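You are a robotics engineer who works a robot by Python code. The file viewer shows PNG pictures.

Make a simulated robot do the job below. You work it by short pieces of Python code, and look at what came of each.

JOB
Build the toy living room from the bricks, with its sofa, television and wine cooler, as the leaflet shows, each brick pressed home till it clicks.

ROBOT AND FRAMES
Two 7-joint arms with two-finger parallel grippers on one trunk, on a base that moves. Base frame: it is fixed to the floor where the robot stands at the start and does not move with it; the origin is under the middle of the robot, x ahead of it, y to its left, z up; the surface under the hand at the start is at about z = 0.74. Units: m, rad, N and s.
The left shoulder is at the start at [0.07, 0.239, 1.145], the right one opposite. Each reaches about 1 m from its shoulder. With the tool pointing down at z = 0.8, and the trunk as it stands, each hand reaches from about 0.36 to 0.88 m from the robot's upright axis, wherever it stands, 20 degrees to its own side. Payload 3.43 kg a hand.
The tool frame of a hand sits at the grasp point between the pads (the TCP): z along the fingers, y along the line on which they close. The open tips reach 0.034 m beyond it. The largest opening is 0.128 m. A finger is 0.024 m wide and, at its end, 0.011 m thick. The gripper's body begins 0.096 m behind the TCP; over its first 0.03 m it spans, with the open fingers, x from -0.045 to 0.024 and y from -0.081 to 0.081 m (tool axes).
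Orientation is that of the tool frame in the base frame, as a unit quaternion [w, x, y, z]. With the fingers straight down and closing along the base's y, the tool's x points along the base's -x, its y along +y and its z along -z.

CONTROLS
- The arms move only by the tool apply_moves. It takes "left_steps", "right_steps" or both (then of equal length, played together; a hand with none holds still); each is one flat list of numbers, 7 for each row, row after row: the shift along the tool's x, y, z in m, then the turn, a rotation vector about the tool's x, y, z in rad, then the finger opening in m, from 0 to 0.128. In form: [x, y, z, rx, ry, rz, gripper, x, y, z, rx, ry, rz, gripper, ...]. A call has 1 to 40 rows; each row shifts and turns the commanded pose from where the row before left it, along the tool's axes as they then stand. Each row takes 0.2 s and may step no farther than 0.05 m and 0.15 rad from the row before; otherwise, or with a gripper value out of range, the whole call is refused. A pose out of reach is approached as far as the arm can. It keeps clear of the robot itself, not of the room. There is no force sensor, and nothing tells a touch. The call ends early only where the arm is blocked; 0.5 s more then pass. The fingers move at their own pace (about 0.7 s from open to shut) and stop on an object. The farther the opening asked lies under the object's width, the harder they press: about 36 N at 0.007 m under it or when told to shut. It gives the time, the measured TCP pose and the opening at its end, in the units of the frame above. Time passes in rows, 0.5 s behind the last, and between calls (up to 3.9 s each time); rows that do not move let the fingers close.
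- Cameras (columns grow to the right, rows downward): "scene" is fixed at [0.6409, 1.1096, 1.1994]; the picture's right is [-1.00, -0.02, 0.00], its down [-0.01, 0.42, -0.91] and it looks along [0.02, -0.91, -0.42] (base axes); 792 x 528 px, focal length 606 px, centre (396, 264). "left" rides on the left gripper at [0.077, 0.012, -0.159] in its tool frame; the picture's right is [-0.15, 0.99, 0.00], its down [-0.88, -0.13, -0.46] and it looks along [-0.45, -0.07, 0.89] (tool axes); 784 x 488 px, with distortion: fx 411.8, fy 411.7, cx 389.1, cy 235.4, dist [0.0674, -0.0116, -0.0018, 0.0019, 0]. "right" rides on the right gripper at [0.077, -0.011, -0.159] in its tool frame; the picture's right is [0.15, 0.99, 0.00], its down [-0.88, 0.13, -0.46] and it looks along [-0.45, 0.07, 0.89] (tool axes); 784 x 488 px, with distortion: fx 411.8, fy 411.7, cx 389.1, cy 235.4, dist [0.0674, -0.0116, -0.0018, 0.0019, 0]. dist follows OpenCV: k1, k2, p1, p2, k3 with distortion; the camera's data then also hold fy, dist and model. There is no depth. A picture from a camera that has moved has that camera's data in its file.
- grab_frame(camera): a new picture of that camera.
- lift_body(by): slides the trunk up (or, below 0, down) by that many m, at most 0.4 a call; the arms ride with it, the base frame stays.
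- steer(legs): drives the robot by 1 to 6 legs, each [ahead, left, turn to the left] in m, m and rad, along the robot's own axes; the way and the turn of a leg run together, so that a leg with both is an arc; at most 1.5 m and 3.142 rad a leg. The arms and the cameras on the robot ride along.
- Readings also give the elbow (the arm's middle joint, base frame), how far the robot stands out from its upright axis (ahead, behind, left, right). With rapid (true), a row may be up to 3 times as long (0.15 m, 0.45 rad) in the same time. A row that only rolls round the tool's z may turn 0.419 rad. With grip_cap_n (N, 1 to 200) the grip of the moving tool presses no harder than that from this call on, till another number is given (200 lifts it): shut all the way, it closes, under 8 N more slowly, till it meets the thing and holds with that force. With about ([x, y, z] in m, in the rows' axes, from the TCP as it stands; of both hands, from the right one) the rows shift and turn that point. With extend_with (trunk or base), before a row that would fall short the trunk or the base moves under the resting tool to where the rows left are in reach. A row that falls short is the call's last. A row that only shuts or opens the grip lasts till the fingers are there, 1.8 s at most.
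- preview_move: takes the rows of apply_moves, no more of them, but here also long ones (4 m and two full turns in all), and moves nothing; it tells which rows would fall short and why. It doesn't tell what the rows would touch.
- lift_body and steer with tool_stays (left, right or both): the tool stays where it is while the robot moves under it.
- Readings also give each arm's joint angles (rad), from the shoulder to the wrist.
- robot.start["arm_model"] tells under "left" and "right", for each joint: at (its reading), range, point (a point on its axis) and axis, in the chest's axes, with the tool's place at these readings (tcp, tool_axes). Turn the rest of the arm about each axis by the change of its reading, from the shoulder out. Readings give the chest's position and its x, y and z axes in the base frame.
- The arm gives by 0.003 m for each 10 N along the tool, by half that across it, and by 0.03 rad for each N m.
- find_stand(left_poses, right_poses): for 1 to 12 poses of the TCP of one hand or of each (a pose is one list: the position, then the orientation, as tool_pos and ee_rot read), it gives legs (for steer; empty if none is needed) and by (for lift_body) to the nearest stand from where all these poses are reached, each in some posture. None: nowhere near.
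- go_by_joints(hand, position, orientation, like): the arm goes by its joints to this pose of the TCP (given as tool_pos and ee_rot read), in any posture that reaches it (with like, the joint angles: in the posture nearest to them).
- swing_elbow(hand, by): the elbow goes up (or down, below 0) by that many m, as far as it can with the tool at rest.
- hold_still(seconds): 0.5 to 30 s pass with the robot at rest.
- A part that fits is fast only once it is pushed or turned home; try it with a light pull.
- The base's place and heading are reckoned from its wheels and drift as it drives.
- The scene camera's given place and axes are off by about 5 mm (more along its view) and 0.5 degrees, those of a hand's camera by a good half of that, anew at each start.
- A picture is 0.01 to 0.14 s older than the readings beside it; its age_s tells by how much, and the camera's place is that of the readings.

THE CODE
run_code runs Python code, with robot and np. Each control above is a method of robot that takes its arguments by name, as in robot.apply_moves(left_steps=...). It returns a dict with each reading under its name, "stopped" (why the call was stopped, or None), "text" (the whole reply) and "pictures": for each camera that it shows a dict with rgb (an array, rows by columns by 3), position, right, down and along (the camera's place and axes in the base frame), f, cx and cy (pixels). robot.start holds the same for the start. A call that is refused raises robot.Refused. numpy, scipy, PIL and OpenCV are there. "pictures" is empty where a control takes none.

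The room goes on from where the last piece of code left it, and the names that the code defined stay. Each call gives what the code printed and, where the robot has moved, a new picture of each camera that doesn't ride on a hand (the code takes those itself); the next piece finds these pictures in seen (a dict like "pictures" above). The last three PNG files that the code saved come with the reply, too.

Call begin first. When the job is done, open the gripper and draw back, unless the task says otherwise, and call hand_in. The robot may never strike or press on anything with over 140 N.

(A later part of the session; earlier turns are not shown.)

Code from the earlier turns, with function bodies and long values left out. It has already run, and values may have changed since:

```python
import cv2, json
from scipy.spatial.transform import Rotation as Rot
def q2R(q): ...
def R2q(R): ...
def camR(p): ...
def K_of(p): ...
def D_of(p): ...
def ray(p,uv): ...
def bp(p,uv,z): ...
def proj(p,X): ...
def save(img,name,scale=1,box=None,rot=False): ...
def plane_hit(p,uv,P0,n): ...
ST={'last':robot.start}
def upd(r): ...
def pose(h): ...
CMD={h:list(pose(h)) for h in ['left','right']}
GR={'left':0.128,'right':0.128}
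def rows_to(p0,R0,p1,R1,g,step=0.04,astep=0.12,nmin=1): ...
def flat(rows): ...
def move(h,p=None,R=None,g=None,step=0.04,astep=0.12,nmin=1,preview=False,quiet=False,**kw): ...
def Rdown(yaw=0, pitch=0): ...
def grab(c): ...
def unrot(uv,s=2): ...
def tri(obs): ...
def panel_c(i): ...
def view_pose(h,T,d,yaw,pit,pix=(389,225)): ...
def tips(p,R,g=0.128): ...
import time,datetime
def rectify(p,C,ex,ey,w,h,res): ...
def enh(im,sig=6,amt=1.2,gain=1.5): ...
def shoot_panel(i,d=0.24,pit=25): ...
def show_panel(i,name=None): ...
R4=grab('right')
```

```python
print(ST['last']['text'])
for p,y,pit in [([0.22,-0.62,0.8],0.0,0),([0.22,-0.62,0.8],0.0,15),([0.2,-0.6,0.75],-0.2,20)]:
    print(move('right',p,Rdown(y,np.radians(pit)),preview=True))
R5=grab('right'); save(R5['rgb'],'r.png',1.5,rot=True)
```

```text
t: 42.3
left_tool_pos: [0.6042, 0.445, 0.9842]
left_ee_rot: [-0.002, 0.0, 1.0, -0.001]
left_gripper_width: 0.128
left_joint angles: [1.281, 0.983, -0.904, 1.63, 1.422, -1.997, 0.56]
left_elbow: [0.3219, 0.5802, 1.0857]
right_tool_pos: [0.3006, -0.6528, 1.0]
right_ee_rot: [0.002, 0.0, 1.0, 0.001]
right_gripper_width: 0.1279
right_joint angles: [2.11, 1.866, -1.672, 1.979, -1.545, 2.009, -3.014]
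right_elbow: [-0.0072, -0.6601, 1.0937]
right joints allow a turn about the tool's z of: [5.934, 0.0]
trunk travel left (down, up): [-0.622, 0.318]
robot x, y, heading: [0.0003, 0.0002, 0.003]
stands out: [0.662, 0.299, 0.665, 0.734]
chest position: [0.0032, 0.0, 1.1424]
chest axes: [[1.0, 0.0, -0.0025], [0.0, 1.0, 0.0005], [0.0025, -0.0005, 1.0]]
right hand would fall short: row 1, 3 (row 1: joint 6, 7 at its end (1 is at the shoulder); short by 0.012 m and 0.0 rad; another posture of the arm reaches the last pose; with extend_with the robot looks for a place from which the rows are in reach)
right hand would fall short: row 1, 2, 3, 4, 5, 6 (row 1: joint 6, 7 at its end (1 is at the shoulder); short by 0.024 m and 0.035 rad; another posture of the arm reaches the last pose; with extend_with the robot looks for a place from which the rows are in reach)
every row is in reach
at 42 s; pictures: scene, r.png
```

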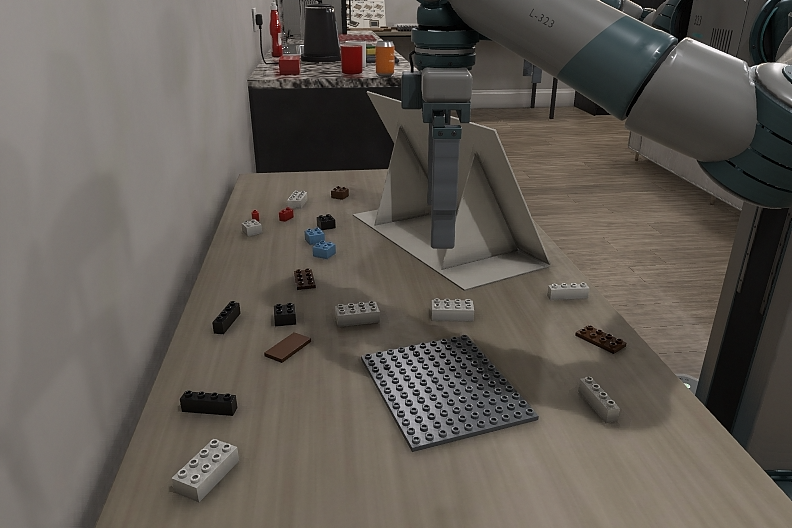

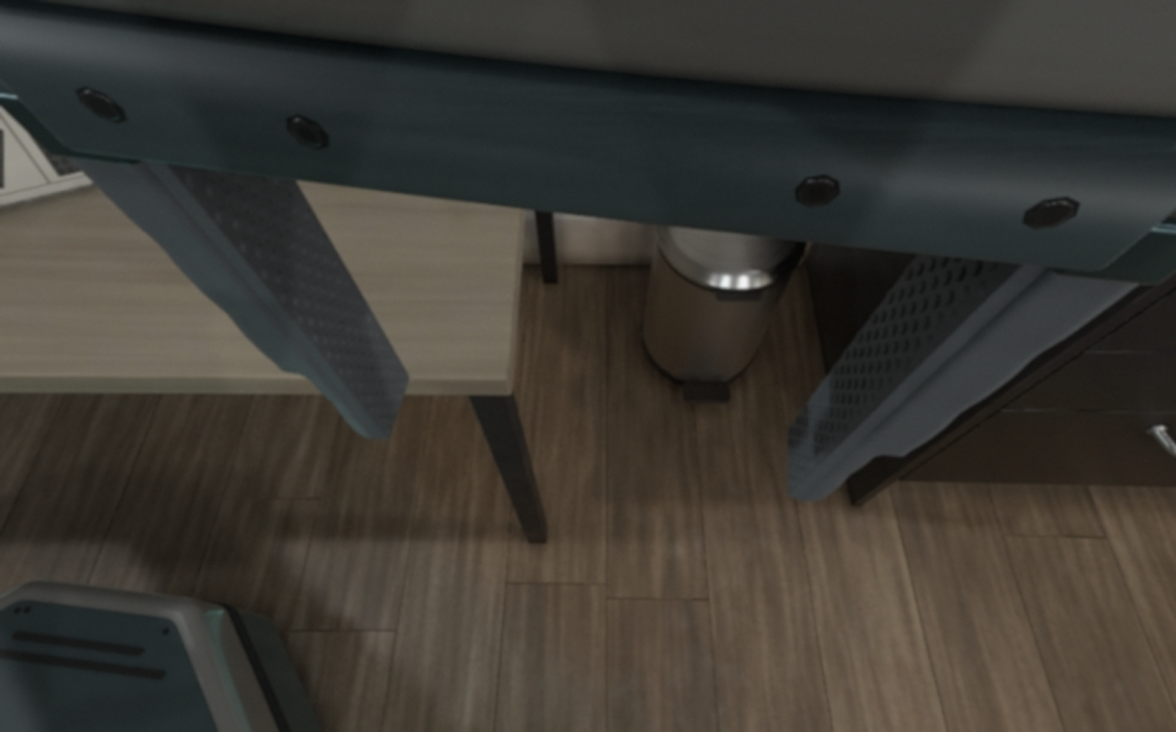

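```python
move('right',[0.36,-0.52,1.05],Rdown(-0.6,0))
print(ST['last']['text'])
Rp=Rdown(np.radians(21.6),0)
print(move('left',[0.62,0.495,0.86],Rp,preview=True))
move('left',[0.62,0.495,0.86],Rp)
L1=grab('left'); save(L1['rgb'],'l.png',2,rot=True)
print(ST['last']['text'])
```

```text
right at [ 0.3603 -0.5237  1.0505] err mm [ 0.3 -3.7  0.5] rot err [0.0025 0.0013 0.0008] w 0.1279 t 44.4
t: 44.4
left_tool_pos: [0.6041, 0.4453, 0.9845]
left_ee_rot: [-0.001, 0.0, 1.0, -0.001]
left_gripper_width: 0.128
left_joint angles: [1.278, 0.984, -0.904, 1.632, 1.422, -1.995, 0.562]
left_elbow: [0.3226, 0.5796, 1.0862]
right_tool_pos: [0.3603, -0.5237, 1.0505]
right_ee_rot: [-0.001, 0.295, 0.955, 0.001]
right_gripper_width: 0.1279
right_joint angles: [1.939, 1.613, -1.478, 2.152, -1.318, 1.958, -1.953]
right_elbow: [0.0825, -0.6679, 1.1524]
right joints allow a turn about the tool's z of: [4.887, -1.047]
trunk travel left (down, up): [-0.622, 0.318]
robot x, y, heading: [0.0003, 0.0002, 0.003]
stands out: [0.662, 0.299, 0.666, 0.741]
chest position: [0.0037, -0.0002, 1.1424]
chest axes: [[1.0, 0.0001, -0.0028], [-0.0001, 1.0, 0.0004], [0.0028, -0.0004, 1.0]]
every row is in reach
left at [0.6205 0.4936 0.8611] err mm [ 0.5 -1.4  1.1] rot err [-0.002  -0.0004  0.0053] w 0.128 t 46.6
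t: 46.6
left_tool_pos: [0.6205, 0.4936, 0.8611]
left_ee_rot: [0.0, -0.19, 0.982, -0.001]
left_gripper_width: 0.128
left_joint angles: [1.15, 1.042, -1.049, 1.508, 1.353, -1.707, 0.777]
left_elbow: [0.2959, 0.5947, 1.0574]
right_tool_pos: [0.3608, -0.5226, 1.0503]
right_ee_rot: [-0.001, 0.295, 0.955, 0.001]
right_gripper_width: 0.1279
right_joint angles: [1.939, 1.611, -1.477, 2.152, -1.316, 1.96, -1.951]
right_elbow: [0.0825, -0.6679, 1.1524]
left joints allow a turn about the tool's z of: [3.665, -2.269]
trunk travel left (down, up): [-0.622, 0.318]
robot x, y, heading: [0.0003, 0.0002, 0.003]
stands out: [0.671, 0.299, 0.673, 0.741]
chest position: [0.0024, -0.0006, 1.1425]
chest axes: [[1.0, 0.0, -0.0028], [0.0, 1.0, 0.0002], [0.0028, -0.0002, 1.0]]
at 47 s; pictures: scene, l.png
```

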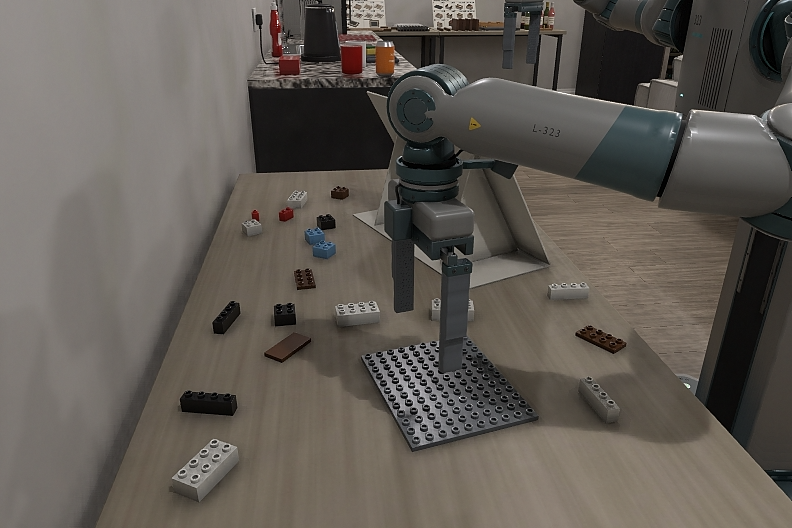

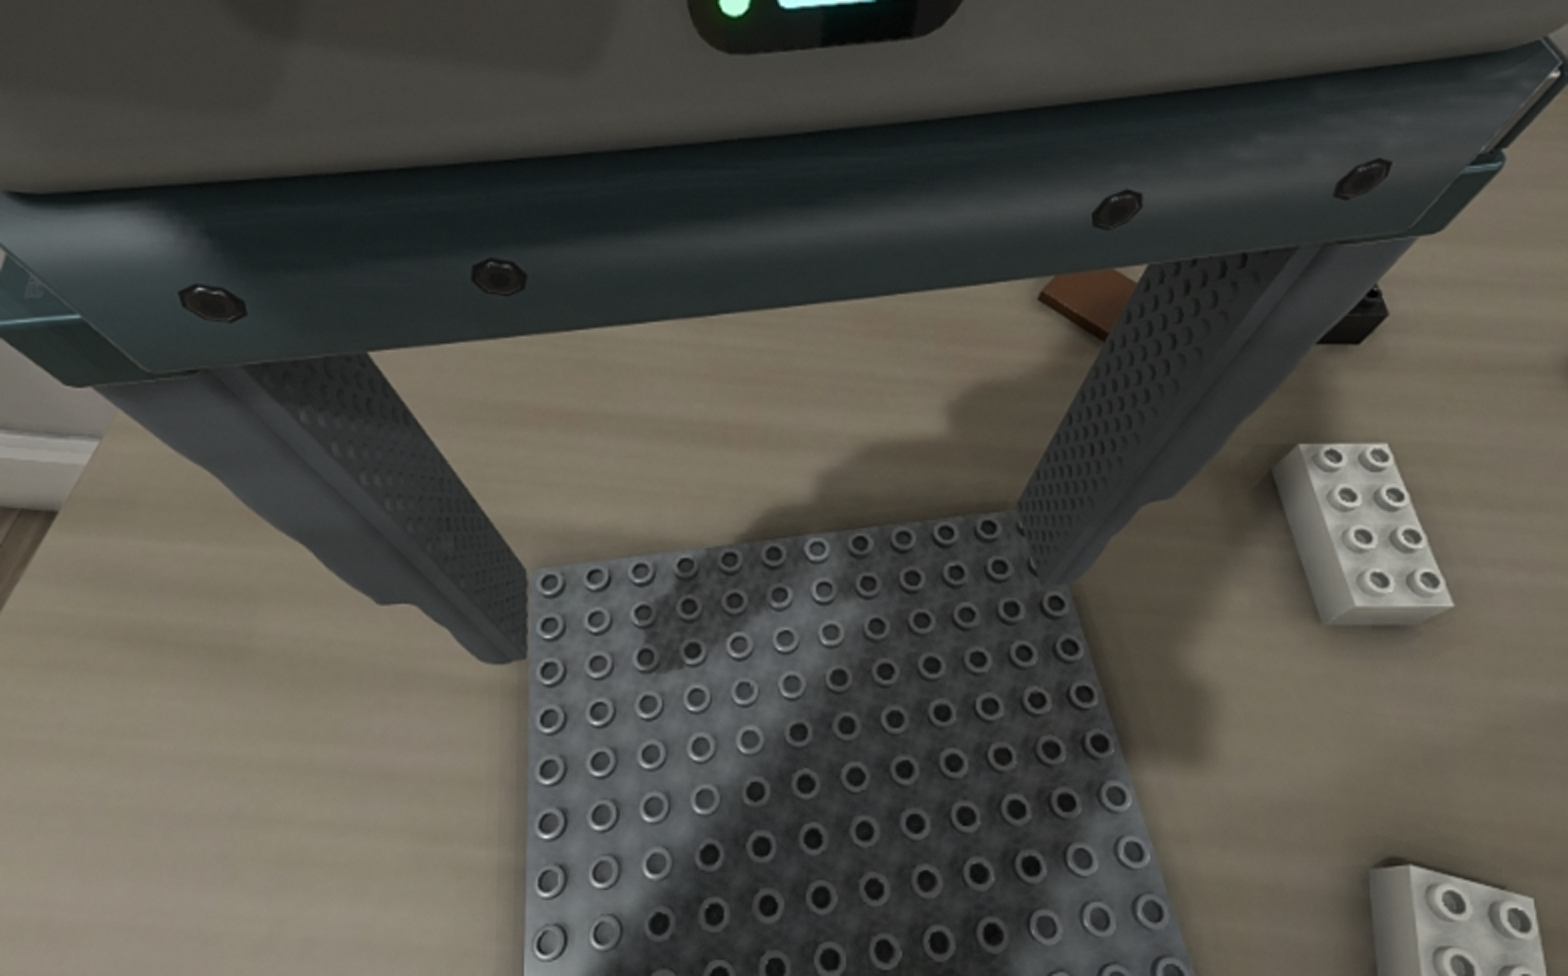

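```python
PY=np.radians(21.6)
ex=np.array([np.sin(PY),-np.cos(PY),0]); ey=-np.array([np.cos(PY),np.sin(PY),0])
im=rectify(L1,np.array([0.594,0.484,0.749]),ex,ey,0.22,0.19,0.00016)
save(enh(im,4,0.5,1.6),'l.png')
save(enh(L1['rgb'],1,0.3,1.4),'l2.png',8,(40,150,170,280),rot=True)
```

```text
at 47 s; pictures: l.png, l2.png
```

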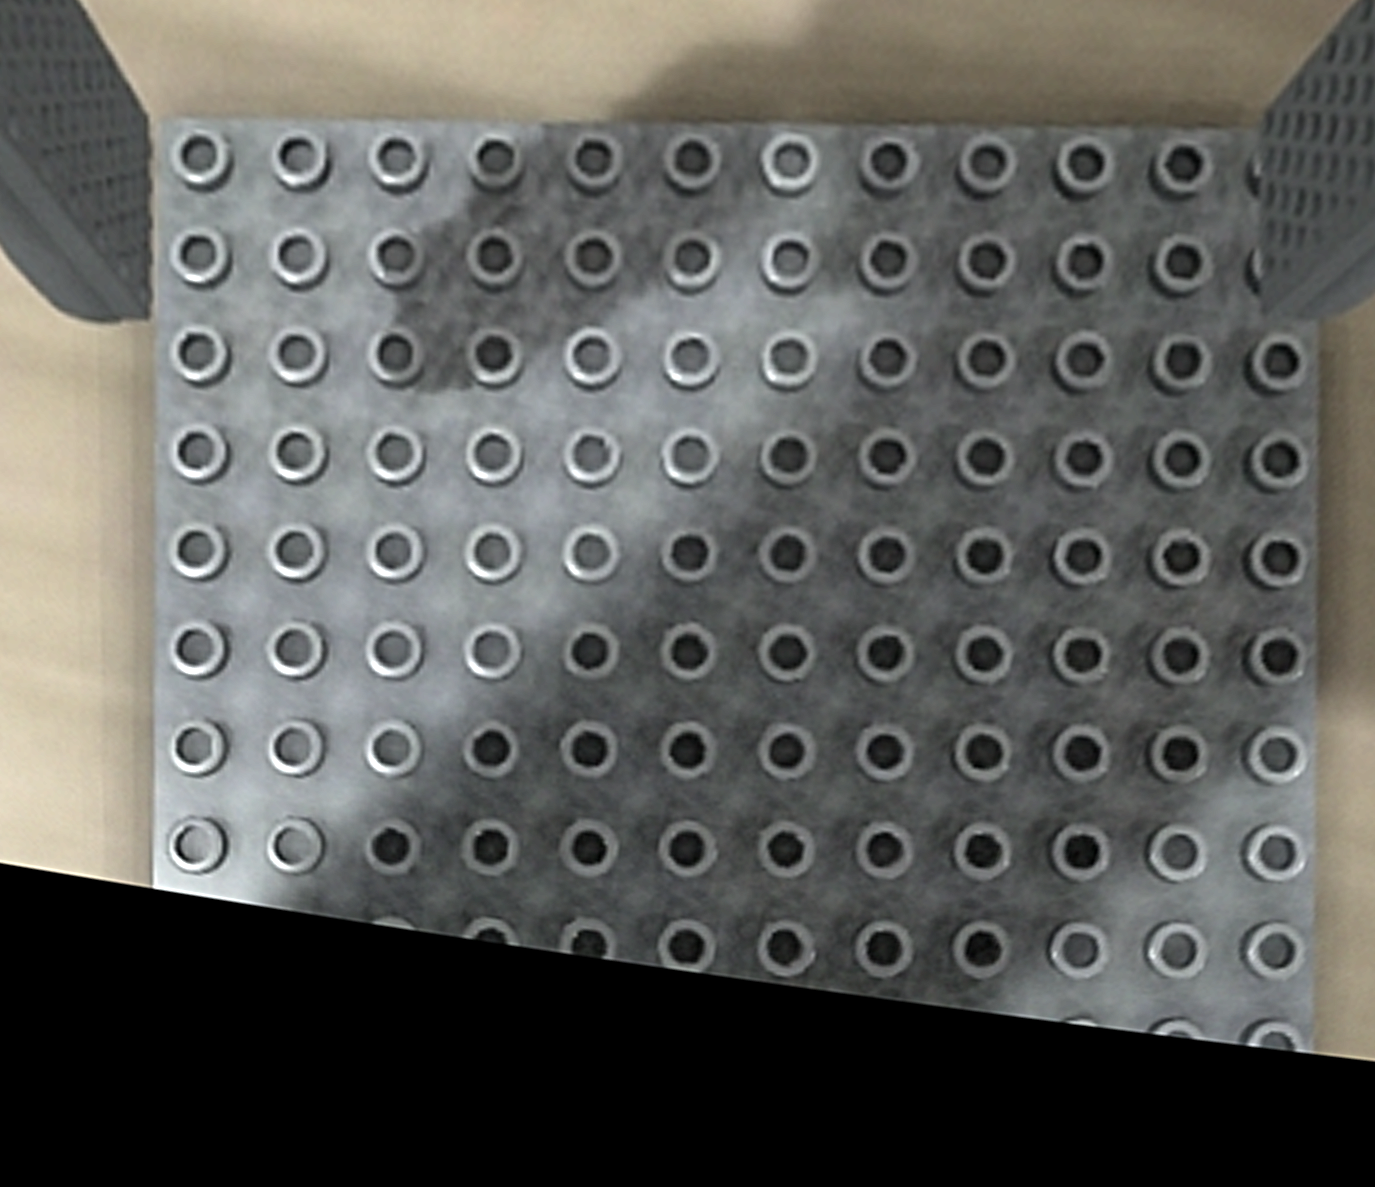

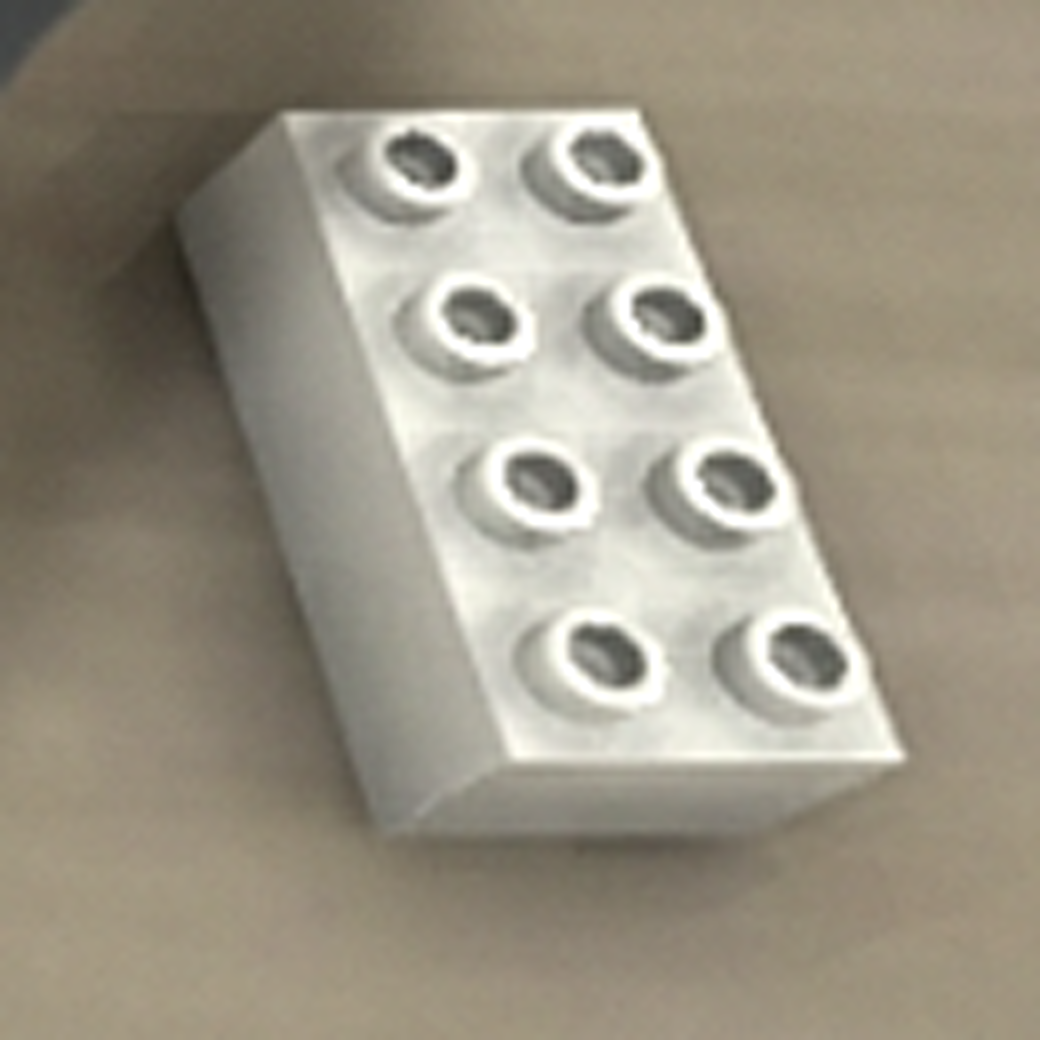

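```python
from scipy.optimize import least_squares
from scipy import ndimage as ndi
def T_(R,p):
    T=np.eye(4);T[:3,:3]=R;T[:3,3]=p;return T
def inv(T): return T_(T[:3,:3].T,-T[:3,:3].T@T[:3,3])
def ap(T,X): return np.asarray(X,float)@T[:3,:3].T+T[:3,3]
def v2T(v): return T_(Rot.from_rotvec(v[3:6]).as_matrix(),v[:3])
def T2v(T): return np.r_[T[:3,3],Rot.from_matrix(T[:3,:3]).as_rotvec()]
def Rz(a): return Rot.from_euler('z',a).as_matrix()
def orth(R):
    u,s,vt=np.linalg.svd(R); return u@vt
def Tcam_nom(p): return T_(orth(camR(p)),np.array(p['position']))
def pc(p,Xc):
    x=Xc[...,0]/Xc[...,2]; y=Xc[...,1]/Xc[...,2]
    k1,k2,p1,p2,k3=D_of(p); r2=x*x+y*y; f=1+k1*r2+k2*r2*r2+k3*r2**3
    xd=x*f+2*p1*x*y+p2*(r2+2*x*x); yd=y*f+p1*(r2+2*y*y)+2*p2*x*y
    K=K_of(p); return np.stack([xd*K[0,0]+K[0,2],yd*K[1,1]+K[1,2]],-1)
def gray(p):
    if '_g' not in p:
        rgb=p['rgb'].astype(np.float32)
        p['_g']=np.log(rgb.mean(2)+12)
    return p['_g']
PIX0=0.0   # pixel-centre convention offset
RIN,ROUT=0.0030,0.0046
RES=0.00015
def _ker(r,res=RES):
    n=int(0.0056/res); y,x=np.mgrid[-n:n+1,-n:n+1]*res; d=np.hypot(x,y)+1e-9
    w=np.exp(-((d-r)/0.00025)**2/2); w/=w.sum()
    return (w*x/d).astype(np.float32),(w*y/d).astype(np.float32)
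KI=_ker(RIN);KO=_ker(ROUT)
def stud_find(p,Tco,c,srch=0.002,wo=0.5):
    n=int((0.0057+srch)/RES); y,x=np.mgrid[-n:n+1,-n:n+1]*RES
    X=np.stack([x+c[0],y+c[1],np.full_like(x,c[2])],-1)
    Xc=ap(Tco,X)
    if Xc[n,n,2]<0.05: return None
    uv=pc(p,Xc)+PIX0; H,W=p['rgb'].shape[:2]
    m=int(0.005/RES); uu=uv[n-m:n+m,n-m:n+m]
    if uu[...,0].min()<1 or uu[...,1].min()<1 or uu[...,0].max()>W-2 or uu[...,1].max()>H-2: return None
    P=cv2.remap(gray(p),uv[...,0].astype(np.float32),uv[...,1].astype(np.float32),cv2.INTER_CUBIC,borderMode=cv2.BORDER_REPLICATE)
    P=cv2.GaussianBlur(P,(0,0),1.2)
    gx=cv2.Sobel(P,cv2.CV_32F,1,0)/8/(RES*1000); gy=cv2.Sobel(P,cv2.CV_32F,0,1)/8/(RES*1000)
    mg=np.hypot(gx,gy); e=np.percentile(mg,92)*0.8+0.02
    gx=gx/np.sqrt(mg**2+e**2); gy=gy/np.sqrt(mg**2+e**2)
    f=lambda K: cv2.filter2D(gx,-1,K[0])+cv2.filter2D(gy,-1,K[1])
    S=f(KI)-wo*f(KO)
    k=int(srch/RES); S=S[n-k-1:n+k+2,n-k-1:n+k+2]
    i,j=np.unravel_index(np.argmax(S[1:-1,1:-1]),(2*k+1,2*k+1)); i+=1;j+=1
    par=lambda a,b,c_: np.clip(0.5*(a-c_)/(a-2*b+c_-1e-12),-1,1)
    dx=(j-k-1+par(*S[i,j-1:j+2]))*RES; dy=(i-k-1+par(*S[i-1:i+2,j]))*RES
    return pc(p,ap(Tco,np.array([c[0]+dx,c[1]+dy,c[2]]))),float(S[i,j]),(dx,dy)
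PITCH=0.016
# plate frame: origin at plate centre on its top face; x = leaflet right (columns), y = leaflet up (toward row 0), z up
SH=0.0045
def cell(c,r): return np.array([(c-5.5)*PITCH,(4.5-r)*PITCH])
PST=np.array([[*cell(c,r),SH] for r in range(10) for c in range(12)])
def detect(p,Tco,S,srch=0.002,thr=0.45):
    X=[];U=[];sc=[]
    for s in S:
        r=stud_find(p,Tco,s,srch)
        if r and r[1]>thr: X.append(s);U.append(r[0]);sc.append(r[1])
    return np.array(X),np.array(U),np.array(sc)
def pnp(p,Tco,X,U,fs=0.3):
    f=lambda v:(pc(p,ap(Tco@v2T(v),X))-U).ravel()
    s=least_squares(f,np.zeros(6),loss='cauchy',f_scale=fs,x_scale=[.001]*3+[.01]*3)
    return Tco@v2T(s.x),np.linalg.norm(f(s.x).reshape(-1,2),axis=1)
def fit_plate(p,Tco,S=None,srchs=(0.006,0.002,0.001)):
    S=PST if S is None else S
    for sr in srchs:
        X,U,sc=detect(p,Tco,S,sr)
        Tco,e=pnp(p,Tco,X,U,1.0 if sr>0.003 else 0.3)
    k=e<0.8
    return Tco,X[k],U[k],e
TP=T_(Rz(PY-np.pi/2),[0.594,0.484,0.7395])
# centre from the rectified picture
c0=np.array([0.594,0.484,0.749])+ex*(738-687.5)*0.00016+ey*(604-593.5)*0.00016
o=np.array(L1['position']); c0=o+(c0-o)*16/15.71
TP=T_(Rz(PY-np.pi/2-0.007),c0-[0,0,SH])
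t0=time.time()
Tco,X,U,e=fit_plate(L1,inv(Tcam_nom(L1))@TP)
print(time.time()-t0,len(X),np.percentile(e,[50,90,100]))
print(T2v(Tcam_nom(L1)@Tco))
```

```text
4.860702037811279 99 [0.07014246 0.12674569 0.25360243]
[ 5.96312199e-01  4.75872392e-01  7.40597361e-01  8.17298390e-04
  7.00720908e-03 -1.20107678e+00]
at 47 s; pictures: none, as the robot has not moved
```

```python
TP=Tcam_nom(L1)@Tco
CAL=[]
def shot(h='left'):
    p=grab(h); p['cmd']=T_(CMD[h][1],CMD[h][0]); p['meas']=T_(pose(h)[1],pose(h)[0]); p['g']=GR[h]; return p
C0=TP[:3,3]
poses=[(0.38,0,0.86,0.05),(0.38,0,0.80,0.03),(0.38,0,0.93,0.05),(0.38,15,0.84,0.03),(0.38,-10,0.84,0.04),(-0.4,0,0.82,0.03),(-1.19,0,0.82,0.03),(-1.19,10,0.87,0.03),(-1.9,0,0.82,0.03),(-0.4,0,0.86,0.04),(1.1,0,0.82,0.03),(1.95,0,0.82,0.03),(1.95,10,0.86,0.03)]
for yaw,pit,z,off in poses:
    p=C0+Rz(yaw)@np.array([off,0,0]); p[2]=z
    R=Rdown(yaw,np.radians(pit))
    tx=move('left',p,R,preview=True,astep=0.14)
    if 'every row' not in tx: print('skip',yaw,pit,tx[:150]); continue
    move('left',p,R,astep=0.14); upd(robot.hold_still(seconds=0.5))
    CAL.append(shot())
save(np.vstack([np.hstack([c['rgb'][::-1,::-1] for c in CAL[i:i+3]]) for i in (0,3,6)]),'l.png',0.6)
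```

```text
left at [0.6415 0.4942 0.8609] err mm [-1.2 -0.2  0.9] rot err [-0.0023  0.0016  0.0022] w 0.128 t 47.3
left at [0.6223 0.4876 0.7996] err mm [-1.9  0.6 -0.4] rot err [0.     0.     0.0022] w 0.128 t 48.8
left at [0.6409 0.4946 0.9308] err mm [-1.8  0.2  0.8] rot err [-0.002  -0.0004  0.0022] w 0.128 t 50.6
left at [0.6244 0.4876 0.8398] err mm [ 0.2  0.6 -0.2] rot err [0.0013 0.0048 0.0037] w 0.128 t 53.0
left at [0.6319 0.4913 0.8413] err mm [-1.6  0.6  1.3] rot err [ 0.0036 -0.0025  0.0016] w 0.128 t 55.0
left at [0.623  0.4651 0.8208] err mm [-0.9  0.9  0.8] rot err [0.0067 0.0027 0.0013] w 0.128 t 57.2
left at [0.6064 0.4497 0.82  ] err mm [-1.1  1.7  0. ] rot err [ 0.0061 -0.0017  0.0035] w 0.128 t 59.5
left at [0.6071 0.4497 0.8704] err mm [-0.4  1.7  0.4] rot err [ 0.005  -0.003  -0.0006] w 0.128 t 61.0
left at [0.5861 0.4482 0.8201] err mm [-0.5  0.7  0.1] rot err [ 0.006   0.0019 -0.0018] w 0.128 t 63.2
left at [0.631  0.4606 0.8614] err mm [-2.2  0.3  1.4] rot err [ 0.0055 -0.0032 -0.0026] w 0.128 t 66.5
left at [0.6092 0.5028 0.821 ] err mm [-0.7  0.2  1. ] rot err [0.0017 0.001  0.0028] w 0.128 t 70.4
left at [0.5844 0.504  0.8208] err mm [-0.8  0.3  0.8] rot err [ 0.005   0.0038 -0.0022] w 0.128 t 72.7
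left at [0.584  0.5036 0.8617] err mm [-1.2 -0.1  1.7] rot err [ 0.0056  0.0008 -0.0007] w 0.128 t 74.2
at 75 s; pictures: scene, l.png
```

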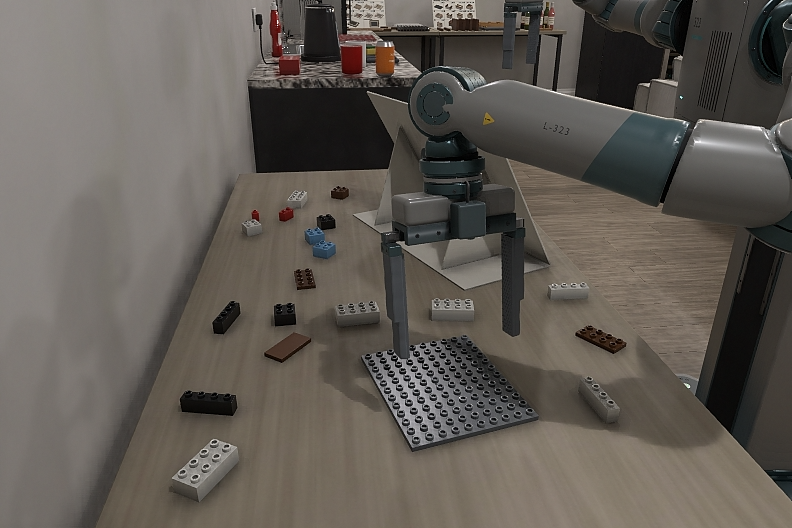

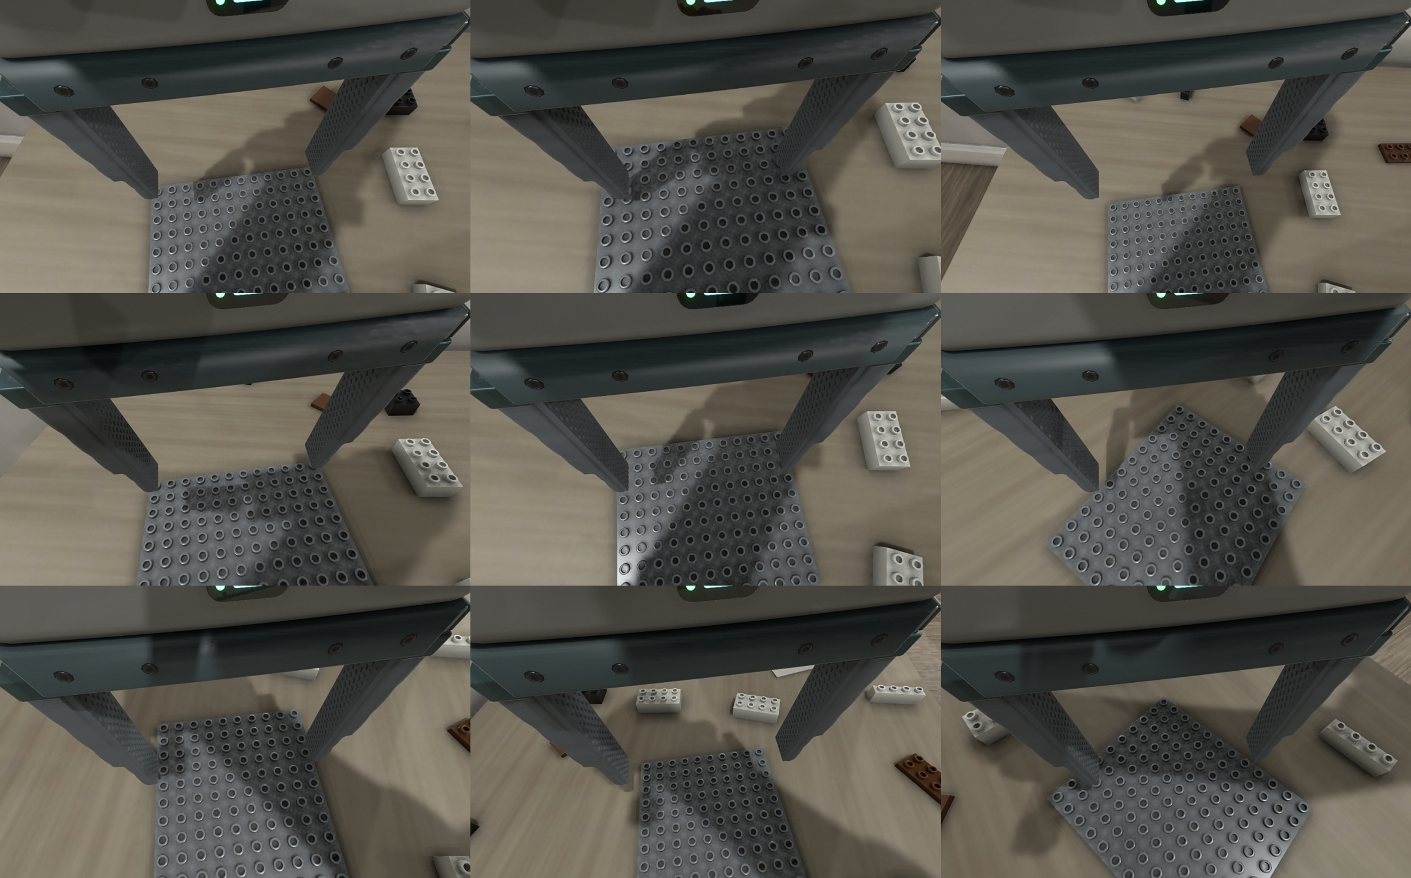

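```python
cv2.setNumThreads(1)
t0=time.time()
for c in CAL:
    T0=inv(Tcam_nom(c))@TP
    T1,X,U,e=fit_plate(c,T0,PST[::7],(0.0075,))
    T1,X,U,e=fit_plate(c,T1,PST,(0.002,0.001))
    c['Tcp']=T1;c['X']=X;c['U']=U
    print(len(X),len(e),np.percentile(e,[50,90]).round(2),T2v(Tcam_nom(c)@T1).round(4), T2v(inv(c['meas'])@Tcam_nom(c)).round(4))
print(time.time()-t0)
```

```text
84 84 [0.07 0.13] [ 5.9570e-01  4.7430e-01  7.4120e-01 -3.0000e-04  4.2000e-03 -1.2006e+00] [ 0.0778  0.0103 -0.1592 -0.3471 -0.4066  1.6842]
91 91 [0.08 0.16] [ 0.5973  0.4739  0.7408  0.0026  0.0042 -1.2001] [ 0.0762  0.0081 -0.1602 -0.3509 -0.4048  1.6842]
87 87 [0.07 0.13] [ 0.596   0.4747  0.7421 -0.0026  0.0063 -1.1987] [ 0.0768  0.0098 -0.1601 -0.3494 -0.4041  1.6829]
80 80 [0.05 0.1 ] [ 5.9800e-01  4.7520e-01  7.4210e-01 -5.0000e-04  2.0000e-03 -1.1994e+00] [ 0.0773  0.0102 -0.1594 -0.3519 -0.4075  1.6817]
96 96 [0.07 0.14] [ 0.5946  0.4746  0.7398  0.0021  0.0053 -1.2019] [ 0.0772  0.0109 -0.1575 -0.349  -0.4046  1.6826]
97 97 [0.07 0.14] [ 0.5983  0.4733  0.7408  0.0044  0.002  -1.1999] [ 0.0758  0.0111 -0.1592 -0.3498 -0.4067  1.6805]
95 95 [0.05 0.1 ] [ 5.9630e-01  4.7240e-01  7.4080e-01  4.2000e-03  1.0000e-04 -1.1999e+00] [ 0.0759  0.0121 -0.1592 -0.3462 -0.4062  1.6817]
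84 84 [0.05 0.1 ] [ 5.9720e-01  4.7150e-01  7.4150e-01  3.5000e-03 -5.0000e-04 -1.1993e+00] [ 0.0764  0.0112 -0.1591 -0.3504 -0.4065  1.6804]
98 98 [0.06 0.1 ] [ 0.5964  0.471   0.7409  0.0034 -0.0052 -1.2004] [ 0.0764  0.0121 -0.1595 -0.3511 -0.4031  1.679 ]
94 94 [0.08 0.12] [ 0.5972  0.4748  0.741   0.0048  0.0049 -1.1996] [ 0.0771  0.0111 -0.1584 -0.3515 -0.4057  1.6795]
97 97 [0.05 0.1 ] [ 0.5952  0.4754  0.7408 -0.0047  0.0035 -1.2021] [ 0.0772  0.0109 -0.1591 -0.3476 -0.4064  1.6853]
92 92 [0.06 0.14] [ 0.5947  0.4744  0.7412 -0.0067 -0.     -1.1992] [ 0.0786  0.0103 -0.1589 -0.3477 -0.4067  1.6811]
78 78 [0.06 0.13] [ 5.9350e-01  4.7550e-01  7.4100e-01 -6.4000e-03 -3.0000e-04 -1.1996e+00] [ 0.0775  0.0108 -0.1584 -0.3475 -0.4046  1.6816]
33.35181212425232
at 75 s; pictures: none, as the robot has not moved
```

```python
XN=v2T(np.mean([T2v(inv(c['meas'])@Tcam_nom(c)) for c in CAL],0)); print(T2v(XN))
def he(src,fix_scale=False):
    def f(v):
        X=XN@v2T(v[:6]); P=TP@v2T(v[6:12]); s=1+(0 if fix_scale else v[12]); out=[]
        for c in CAL:
            Tt=c[src] if src!='cam' else Tcam_nom(c)@inv(XN)
            Tcp=c['Tcp'].copy(); Tcp[:3,3]*=s
            Tt2=P@inv(Tcp)@inv(X)
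            out+=list((Tt2[:3,3]-Tt[:3,3])/0.0007)+list(Rot.from_matrix(Tt2[:3,:3]@Tt[:3,:3].T).as_rotvec()/0.002)
        return np.array(out)
    s=least_squares(f,np.zeros(13),x_scale=0.001)
    r=f(s.x).reshape(-1,6)
    print(src,'X',T2v(XN@v2T(s.x[:6])).round(4),'P',T2v(TP@v2T(s.x[6:12])).round(4),'scale',round(s.x[12],4),'rms mm',(r[:,:3].std(0)*0.7).round(2),'mrad',(r[:,3:].std(0)*2).round(1))
    return XN@v2T(s.x[:6]),TP@v2T(s.x[6:12]),r
for src in ['cmd','meas','cam']:
    he(src); X_,P_,r=he(src,True)
    print((r*[.7,.7,.7,2,2,2]).round(1))
```

```text
[ 0.07694302  0.01069385 -0.15908628 -0.3492337  -0.40565162  1.68187495]
cmd X [ 0.0795  0.0121 -0.1631 -0.3444 -0.4137  1.6941] P [ 0.5953  0.4733  0.7449 -0.0034 -0.0015 -1.2151] scale -0.0023 rms mm [0.37 0.46 0.33] mrad [1.7 2.4 2.3]
cmd X [ 0.0796  0.0121 -0.1635 -0.3444 -0.4137  1.6941] P [ 0.5953  0.4733  0.7447 -0.0034 -0.0015 -1.2151] scale 0.0 rms mm [0.37 0.46 0.34] mrad [1.7 2.4 2.3]
[[ 0.1 -0.8 -0.3 -2.8  0.3 -1. ]
 [ 0.4 -0.8  0.1 -3.4  1.5 -0.8]
 [-0.6 -0.   0.4 -1.7 -2.  -0.8]
 [ 0.6  0.5 -0.5 -0.8  2.4  2.7]
 [ 0.5  0.2 -0.5  0.3 -0.7  0.9]
 [ 0.3  0.4  0.5  0.7  2.9  1.1]
 [ 0.1  0.  -0.2  1.7 -2.2  4.8]
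 [-0.1  0.7  0.3 -0.5 -2.  -0.6]
 [-0.3 -0.6 -0.1  1.7  1.4  0.9]
 [-0.5  0.5  0.2  0.9 -4.6 -1.8]
 [ 0.1  0.   0.2  0.4  1.1  0.2]
 [-0.  -0.1 -0.5  2.7  4.3 -5.3]
 [-0.4 -0.   0.4  1.2 -1.8 -0.1]]
meas X [ 0.0796  0.0118 -0.1661 -0.3467 -0.4126  1.6863] P [ 5.9470e-01  4.7410e-01  7.4640e-01 -9.0000e-04 -1.0000e-04 -1.2062e+00] scale 0.0066 rms mm [0.31 0.28 0.43] mrad [1.2 1.5 1.7]
meas X [ 0.0793  0.0117 -0.1649 -0.3467 -0.4126  1.6863] P [ 5.9470e-01  4.7410e-01  7.4690e-01 -9.0000e-04 -2.0000e-04 -1.2062e+00] scale 0.0 rms mm [0.32 0.28 0.47] mrad [1.2 1.5 1.7]
[[-0.1 -0.1 -0.1 -0.7  1.1 -2.2]
 [ 0.8 -0.6  1.2  0.6  2.6 -2. ]
 [-0.2 -0.3 -0.   2.4 -0.9 -2.1]
 [-0.1  0.  -0.   1.9 -0.8  0.2]
 [-0.   0.5 -0.7 -0.5  2.5  0.3]
 [-0.2  0.4  0.3 -1.1  0.6  0.9]
 [ 0.6 -0.   0.1  0.4  1.6 -0.4]
 [-0.2 -0.2  0.  -1.2  0.   1.1]
 [-0.1 -0.   0.4 -0.5 -0.9  3.7]
 [-0.3 -0.  -0.5 -1.9 -2.5  1.9]
 [-0.2  0.1  0.1  0.3  0.2 -1.6]
 [ 0.2 -0.1 -0.5  1.  -1.4 -0.5]
 [-0.1  0.3 -0.4 -0.4 -1.4  0.5]]
cam X [ 0.0791  0.0113 -0.1671 -0.3467 -0.4132  1.6871] P [ 5.9550e-01  4.7330e-01  7.4790e-01 -7.0000e-04 -8.0000e-04 -1.2072e+00] scale 0.0048 rms mm [0.53 0.43 0.38] mrad [0.9 1.2 0.8]
cam X [ 0.0789  0.0113 -0.1662 -0.3467 -0.4132  1.6871] P [ 5.9550e-01  4.7330e-01  7.4820e-01 -7.0000e-04 -8.0000e-04 -1.2072e+00] scale 0.0 rms mm [0.52 0.43 0.43] mrad [0.9 1.2 0.8]
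[[ 0.8  0.4 -0.2  0.7  0.5  0.4]
 [-0.6  0.8  0.1 -1.6  2.1 -0.1]
 [-0.3 -0.1 -0.9  1.3 -2.4 -1.5]
 [ 0.4  0.  -0.5  0.1  1.3  0.2]
 [ 0.7 -0.1  0.9 -0.7  1.3  0.8]
 [-1.   0.3  0.1  0.   0.9 -0.3]
 [ 0.5 -0.1  0.1 -0.2 -1.7 -0.3]
 [ 0.2 -0.3 -0.2  0.2 -0.4 -0.1]
 [-0.4  0.6  0.1 -0.   0.1  0.2]
 [-0.  -0.9  0.1 -1.8 -1.1 -0.5]
 [ 0.1 -0.4  0.2  0.8  0.1  2. ]
 [-0.5 -0.1 -0.2  0.2 -0.2 -0.9]
 [ 0.1 -0.2  0.4  0.6 -1.   0.2]]
at 75 s; pictures: none, as the robot has not moved
```

```python
XL,TP,_=he('meas',True)
def Tcam(c): return c['meas']@XL
def fast_plate(c,S=None,first=0.005):
    S=PST if S is None else S
    T0=inv(Tcam(c))@TP
    T1,X,U,e=fit_plate(c,T0,S[::5],(first,))
    T1,X,U,e=fit_plate(c,T1,S,(0.001,))
    c['Tcp']=T1;c['X']=X;c['U']=U
    return T1,len(X),np.percentile(e,[50,90]).round(2)
PY=T2v(TP)[5]+np.pi/2; print(PY)
Rp=Rdown(PY)
pt=ap(TP,[-0.02,0.105,0]); print(pt)
move('left',[pt[0],pt[1],0.84],Rp,g=0.04,astep=0.14)
move('left',[pt[0],pt[1],0.79],Rp)
TOUCH=[]
for z in np.arange(0.784,0.7675,-0.002):
    move('left',[pt[0],pt[1],z],quiet=True); upd(robot.hold_still(seconds=0.5))
    c=shot(); T1,n,e=fast_plate(c); Tt=inv(T1)@inv(XL); TOUCH.append(c)
    print(round(z,4),c['meas'][:3,3].round(4),'tool in plate',(Tt[:3,3]*1000).round(2),n,e)
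    if c['meas'][2,3]-z>0.0035: break
move('left',[pt[0],pt[1],0.80])
save(TOUCH[-1]['rgb'],'l.png',2,rot=True)
```

```text
meas X [ 0.0793  0.0117 -0.1649 -0.3467 -0.4126  1.6863] P [ 5.9470e-01  4.7410e-01  7.4690e-01 -9.0000e-04 -2.0000e-04 -1.2062e+00] scale 0.0 rms mm [0.32 0.28 0.47] mrad [1.2 1.5 1.7]
0.3645685244438748
[0.68565767 0.53026504 0.74683331]
left at [0.6856 0.5298 0.8409] err mm [-0.1 -0.5  0.9] rot err [-0.0016 -0.0023  0.0035] w 0.0401 t 77.6
left at [0.6851 0.5296 0.7901] err mm [-0.6 -0.7  0.1] rot err [-0.0016 -0.0023  0.0035] w 0.0401 t 78.6
0.784 [0.6841 0.53   0.7833] tool in plate [-20.11 103.83  37.37] 45 [0.07 0.13]
0.782 [0.6844 0.5301 0.7827] tool in plate [-20.91 104.    35.49] 45 [0.09 0.14]
0.78 [0.6852 0.5309 0.7799] tool in plate [-20.77 103.86  33.52] 45 [0.07 0.13]
0.778 [0.685  0.531  0.7791] tool in plate [-20.3  104.12  31.77] 44 [0.07 0.14]
0.776 [0.684  0.53   0.7764] tool in plate [-20.12 103.99  29.81] 44 [0.08 0.13]
0.774 [0.6847 0.5295 0.775 ] tool in plate [-19.99 103.83  27.8 ] 44 [0.07 0.13]
0.772 [0.6834 0.5302 0.7732] tool in plate [-20.62 103.95  27.04] 44 [0.07 0.13]
0.77 [0.6834 0.5302 0.7732] tool in plate [-20.62 103.93  27.04] 44 [0.07 0.12]
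0.768 [0.6834 0.5302 0.7732] tool in plate [-20.61 103.97  27.03] 44 [0.07 0.13]
left at [0.6847 0.5293 0.8012] err mm [-1.  -1.   1.2] rot err [-0.0012 -0.0043  0.0035] w 0.0401 t 88.2
at 88 s; pictures: scene, l.png
```

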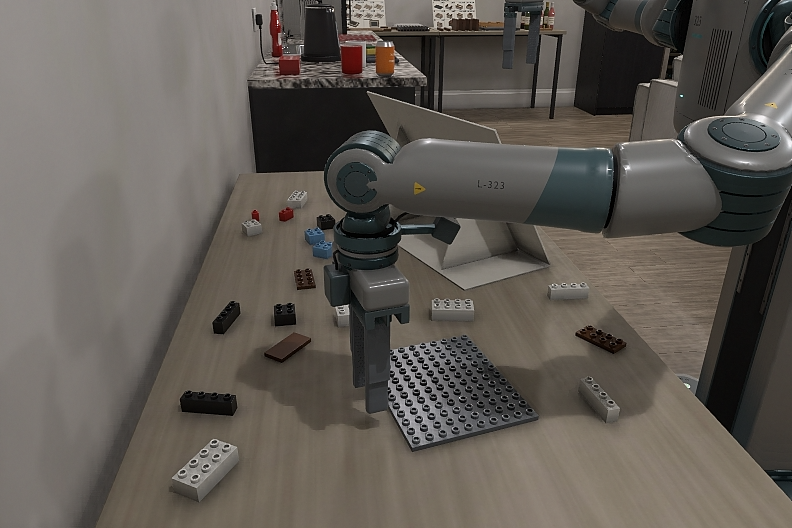

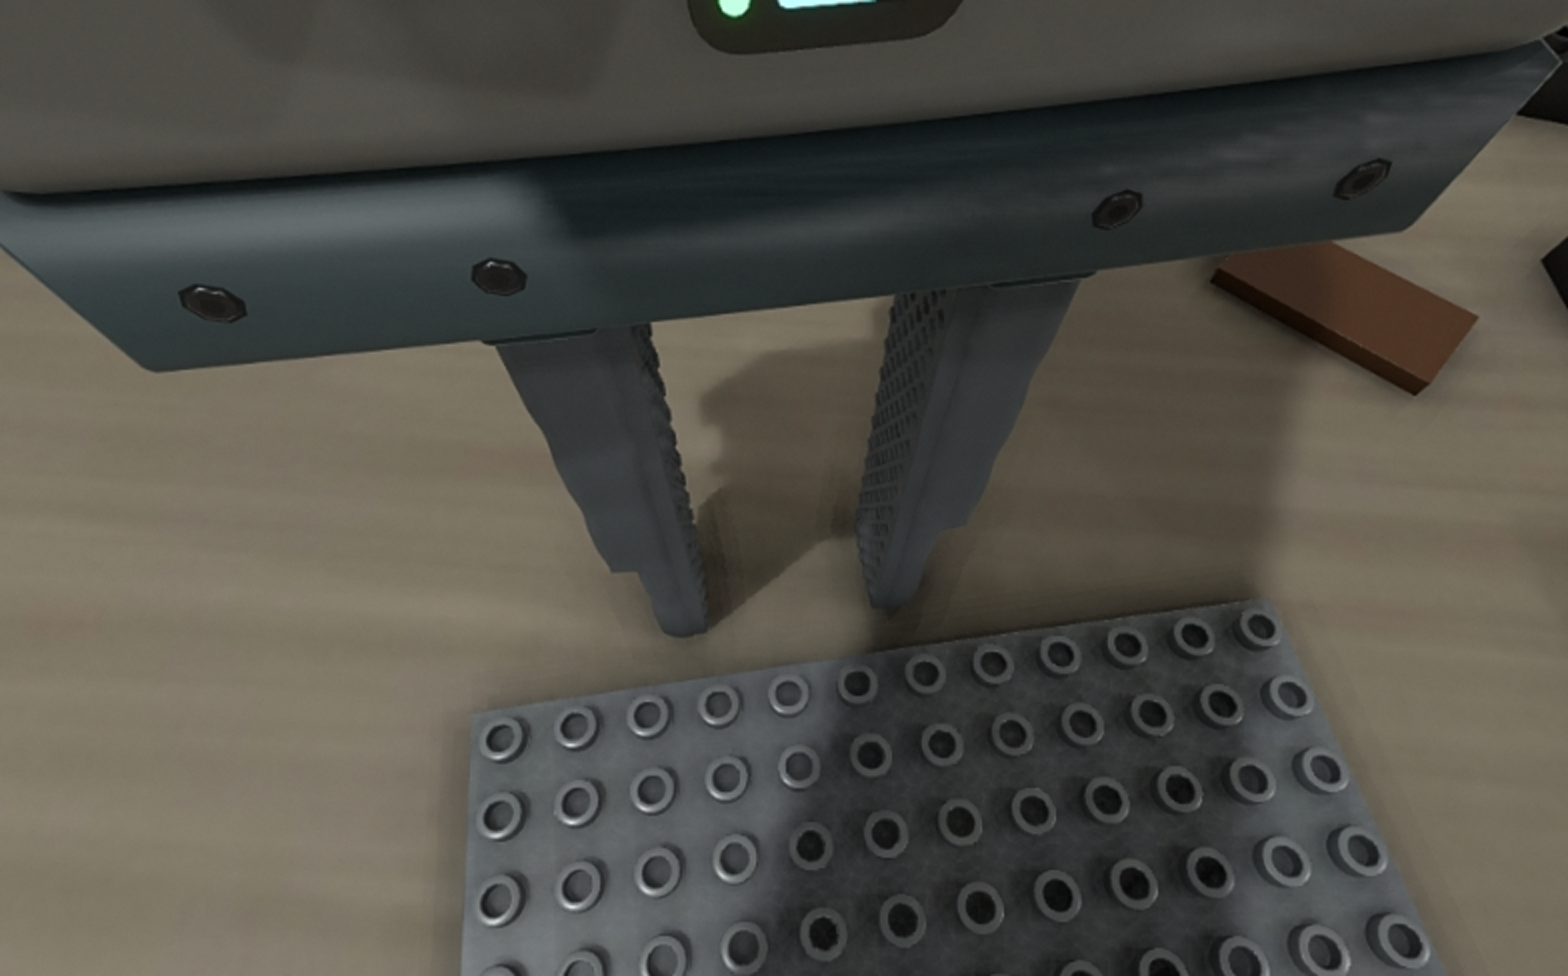

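```python
HB=0.0192; HP=0.0064
def studs_of(nx,ny,h):
    return np.array([[(i-(nx-1)/2)*PITCH,(j-(ny-1)/2)*PITCH,h+SH] for i in range(nx) for j in range(ny)])
def box_edges(nx,ny,h,gap=0.0001):
    a,b=nx*PITCH/2-gap,ny*PITCH/2-gap
    c=[(-a,-b),(a,-b),(a,b),(-a,b)]; E=[]
    for i in range(4):
        p,q=c[i],c[(i+1)%4]
        E+= [((*p,h),(*q,h)),((*p,0),(*q,0)),((*p,0),(*p,h))]
    return np.array(E,float)
def overlay(p,items,box=None,scale=6,gain=1.4,rot=True):
    # items: list of (Tco, edges, studs, colour)
    if box is None:
        uv=np.vstack([pc(p,ap(it[0],it[1].reshape(-1,3))) for it in items[:1]])
        m=18; box=[int(max(0,uv[:,0].min()-m)),int(max(0,uv[:,1].min()-m)),int(min(783,uv[:,0].max()+m)),int(min(487,uv[:,1].max()+m))]
    im=p['rgb'][box[1]:box[3],box[0]:box[2]]
    im=np.clip(255*(im/255.*gain)**0.8,0,255).astype(np.uint8)
    im=cv2.resize(im,None,fx=scale,fy=scale,interpolation=cv2.INTER_CUBIC)
    def P(T,X): return (((pc(p,ap(T,X))-box[:2]+0.5)*scale-0.5)*16).astype(np.int32)
    th=np.linspace(0,2*np.pi,30)
    for T,E,S,col in items:
        for e in E:
            cv2.polylines(im,[P(T,np.linspace(e[0],e[1],8))],False,col,1,cv2.LINE_AA,4)
        for s in S:
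            cv2.polylines(im,[P(T,s+np.c_[np.cos(th),np.sin(th),0*th]*RIN)],False,col,1,cv2.LINE_AA,4)
    return np.ascontiguousarray(im[::-1,::-1]) if rot else im
# initial guess of w24c from L1-like picture CAL[0]
c=CAL[1]
def bpT(p,Twc,uv,z):
    n=cv2.undistortPoints(np.array(uv,float).reshape(-1,1,2),K_of(p),D_of(p)).reshape(-1,2)
    d=np.c_[n,np.ones(len(n))]@Twc[:3,:3].T; o=Twc[:3,3]
    return (o+d*((z-o[2])/d[:,2])[:,None]).squeeze()
L1['Tcp']=Tco; L1['meas']=Tcam_nom(L1)@inv(XN)
a=bpT(L1,inv(Tco),[unrot((1333,456)),unrot((1380,456)),unrot((1380,579)),unrot((1428,580))],0.0173); print(a)
d=(a[0]+a[1]-a[2]-a[3]); Tb=T_(Rz(np.arctan2(d[1],d[0])),[*a.mean(0)[:2],-0.0064])
S=studs_of(4,2,HB); obs=[]
for c in CAL+[L1]:
    X,U,sc=detect(c,c['Tcp']@Tb,S,0.002,0.6)
    if len(X)>=6: obs.append((c,X,U))
print(len(obs))
f=lambda v:np.concatenate([(pc(c,ap(c['Tcp']@Tb@v2T([*v[:3],0,0,v[3]]),X))-U).ravel() for c,X,U in obs])
s=least_squares(f,np.zeros(4),loss='cauchy',f_scale=0.3,x_scale=0.001); print(s.x,np.std(f(s.x)))
Tb=Tb@v2T([*s.x[:3],0,0,s.x[3]]); print(T2v(Tb))
ims=[overlay(c,[(c['Tcp']@Tb,box_edges(4,2,HB),S,(255,0,0))],scale=7) for c,_,_ in obs]
def tile(ims,ncol=3):
    H=max(i.shape[0] for i in ims);W=max(i.shape[1] for i in ims); n=len(ims); nr=(n+ncol-1)//ncol
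    o=np.zeros((nr*H,min(n,ncol)*W,3),np.uint8)
    for k,i in enumerate(ims): r_,c_=divmod(k,ncol); o[r_*H:r_*H+i.shape[0],c_*W:c_*W+i.shape[1]]=i
    return o
save(tile([ims[0],ims[-2]],2),'l.png')
```

```text
[[0.19709232 0.07792698 0.0173    ]
 [0.21320027 0.07571584 0.0173    ]
 [0.19139108 0.03064018 0.0173    ]
 [0.20642177 0.02838226 0.0173    ]]
7
[ 6.28338246e-05 -8.95233565e-06  2.47150756e-05  3.63201061e-03] 0.0993491096108318
[ 0.20204345  0.05322744 -0.00637528  0.          0.          1.44329244]
at 88 s; pictures: l.png
```

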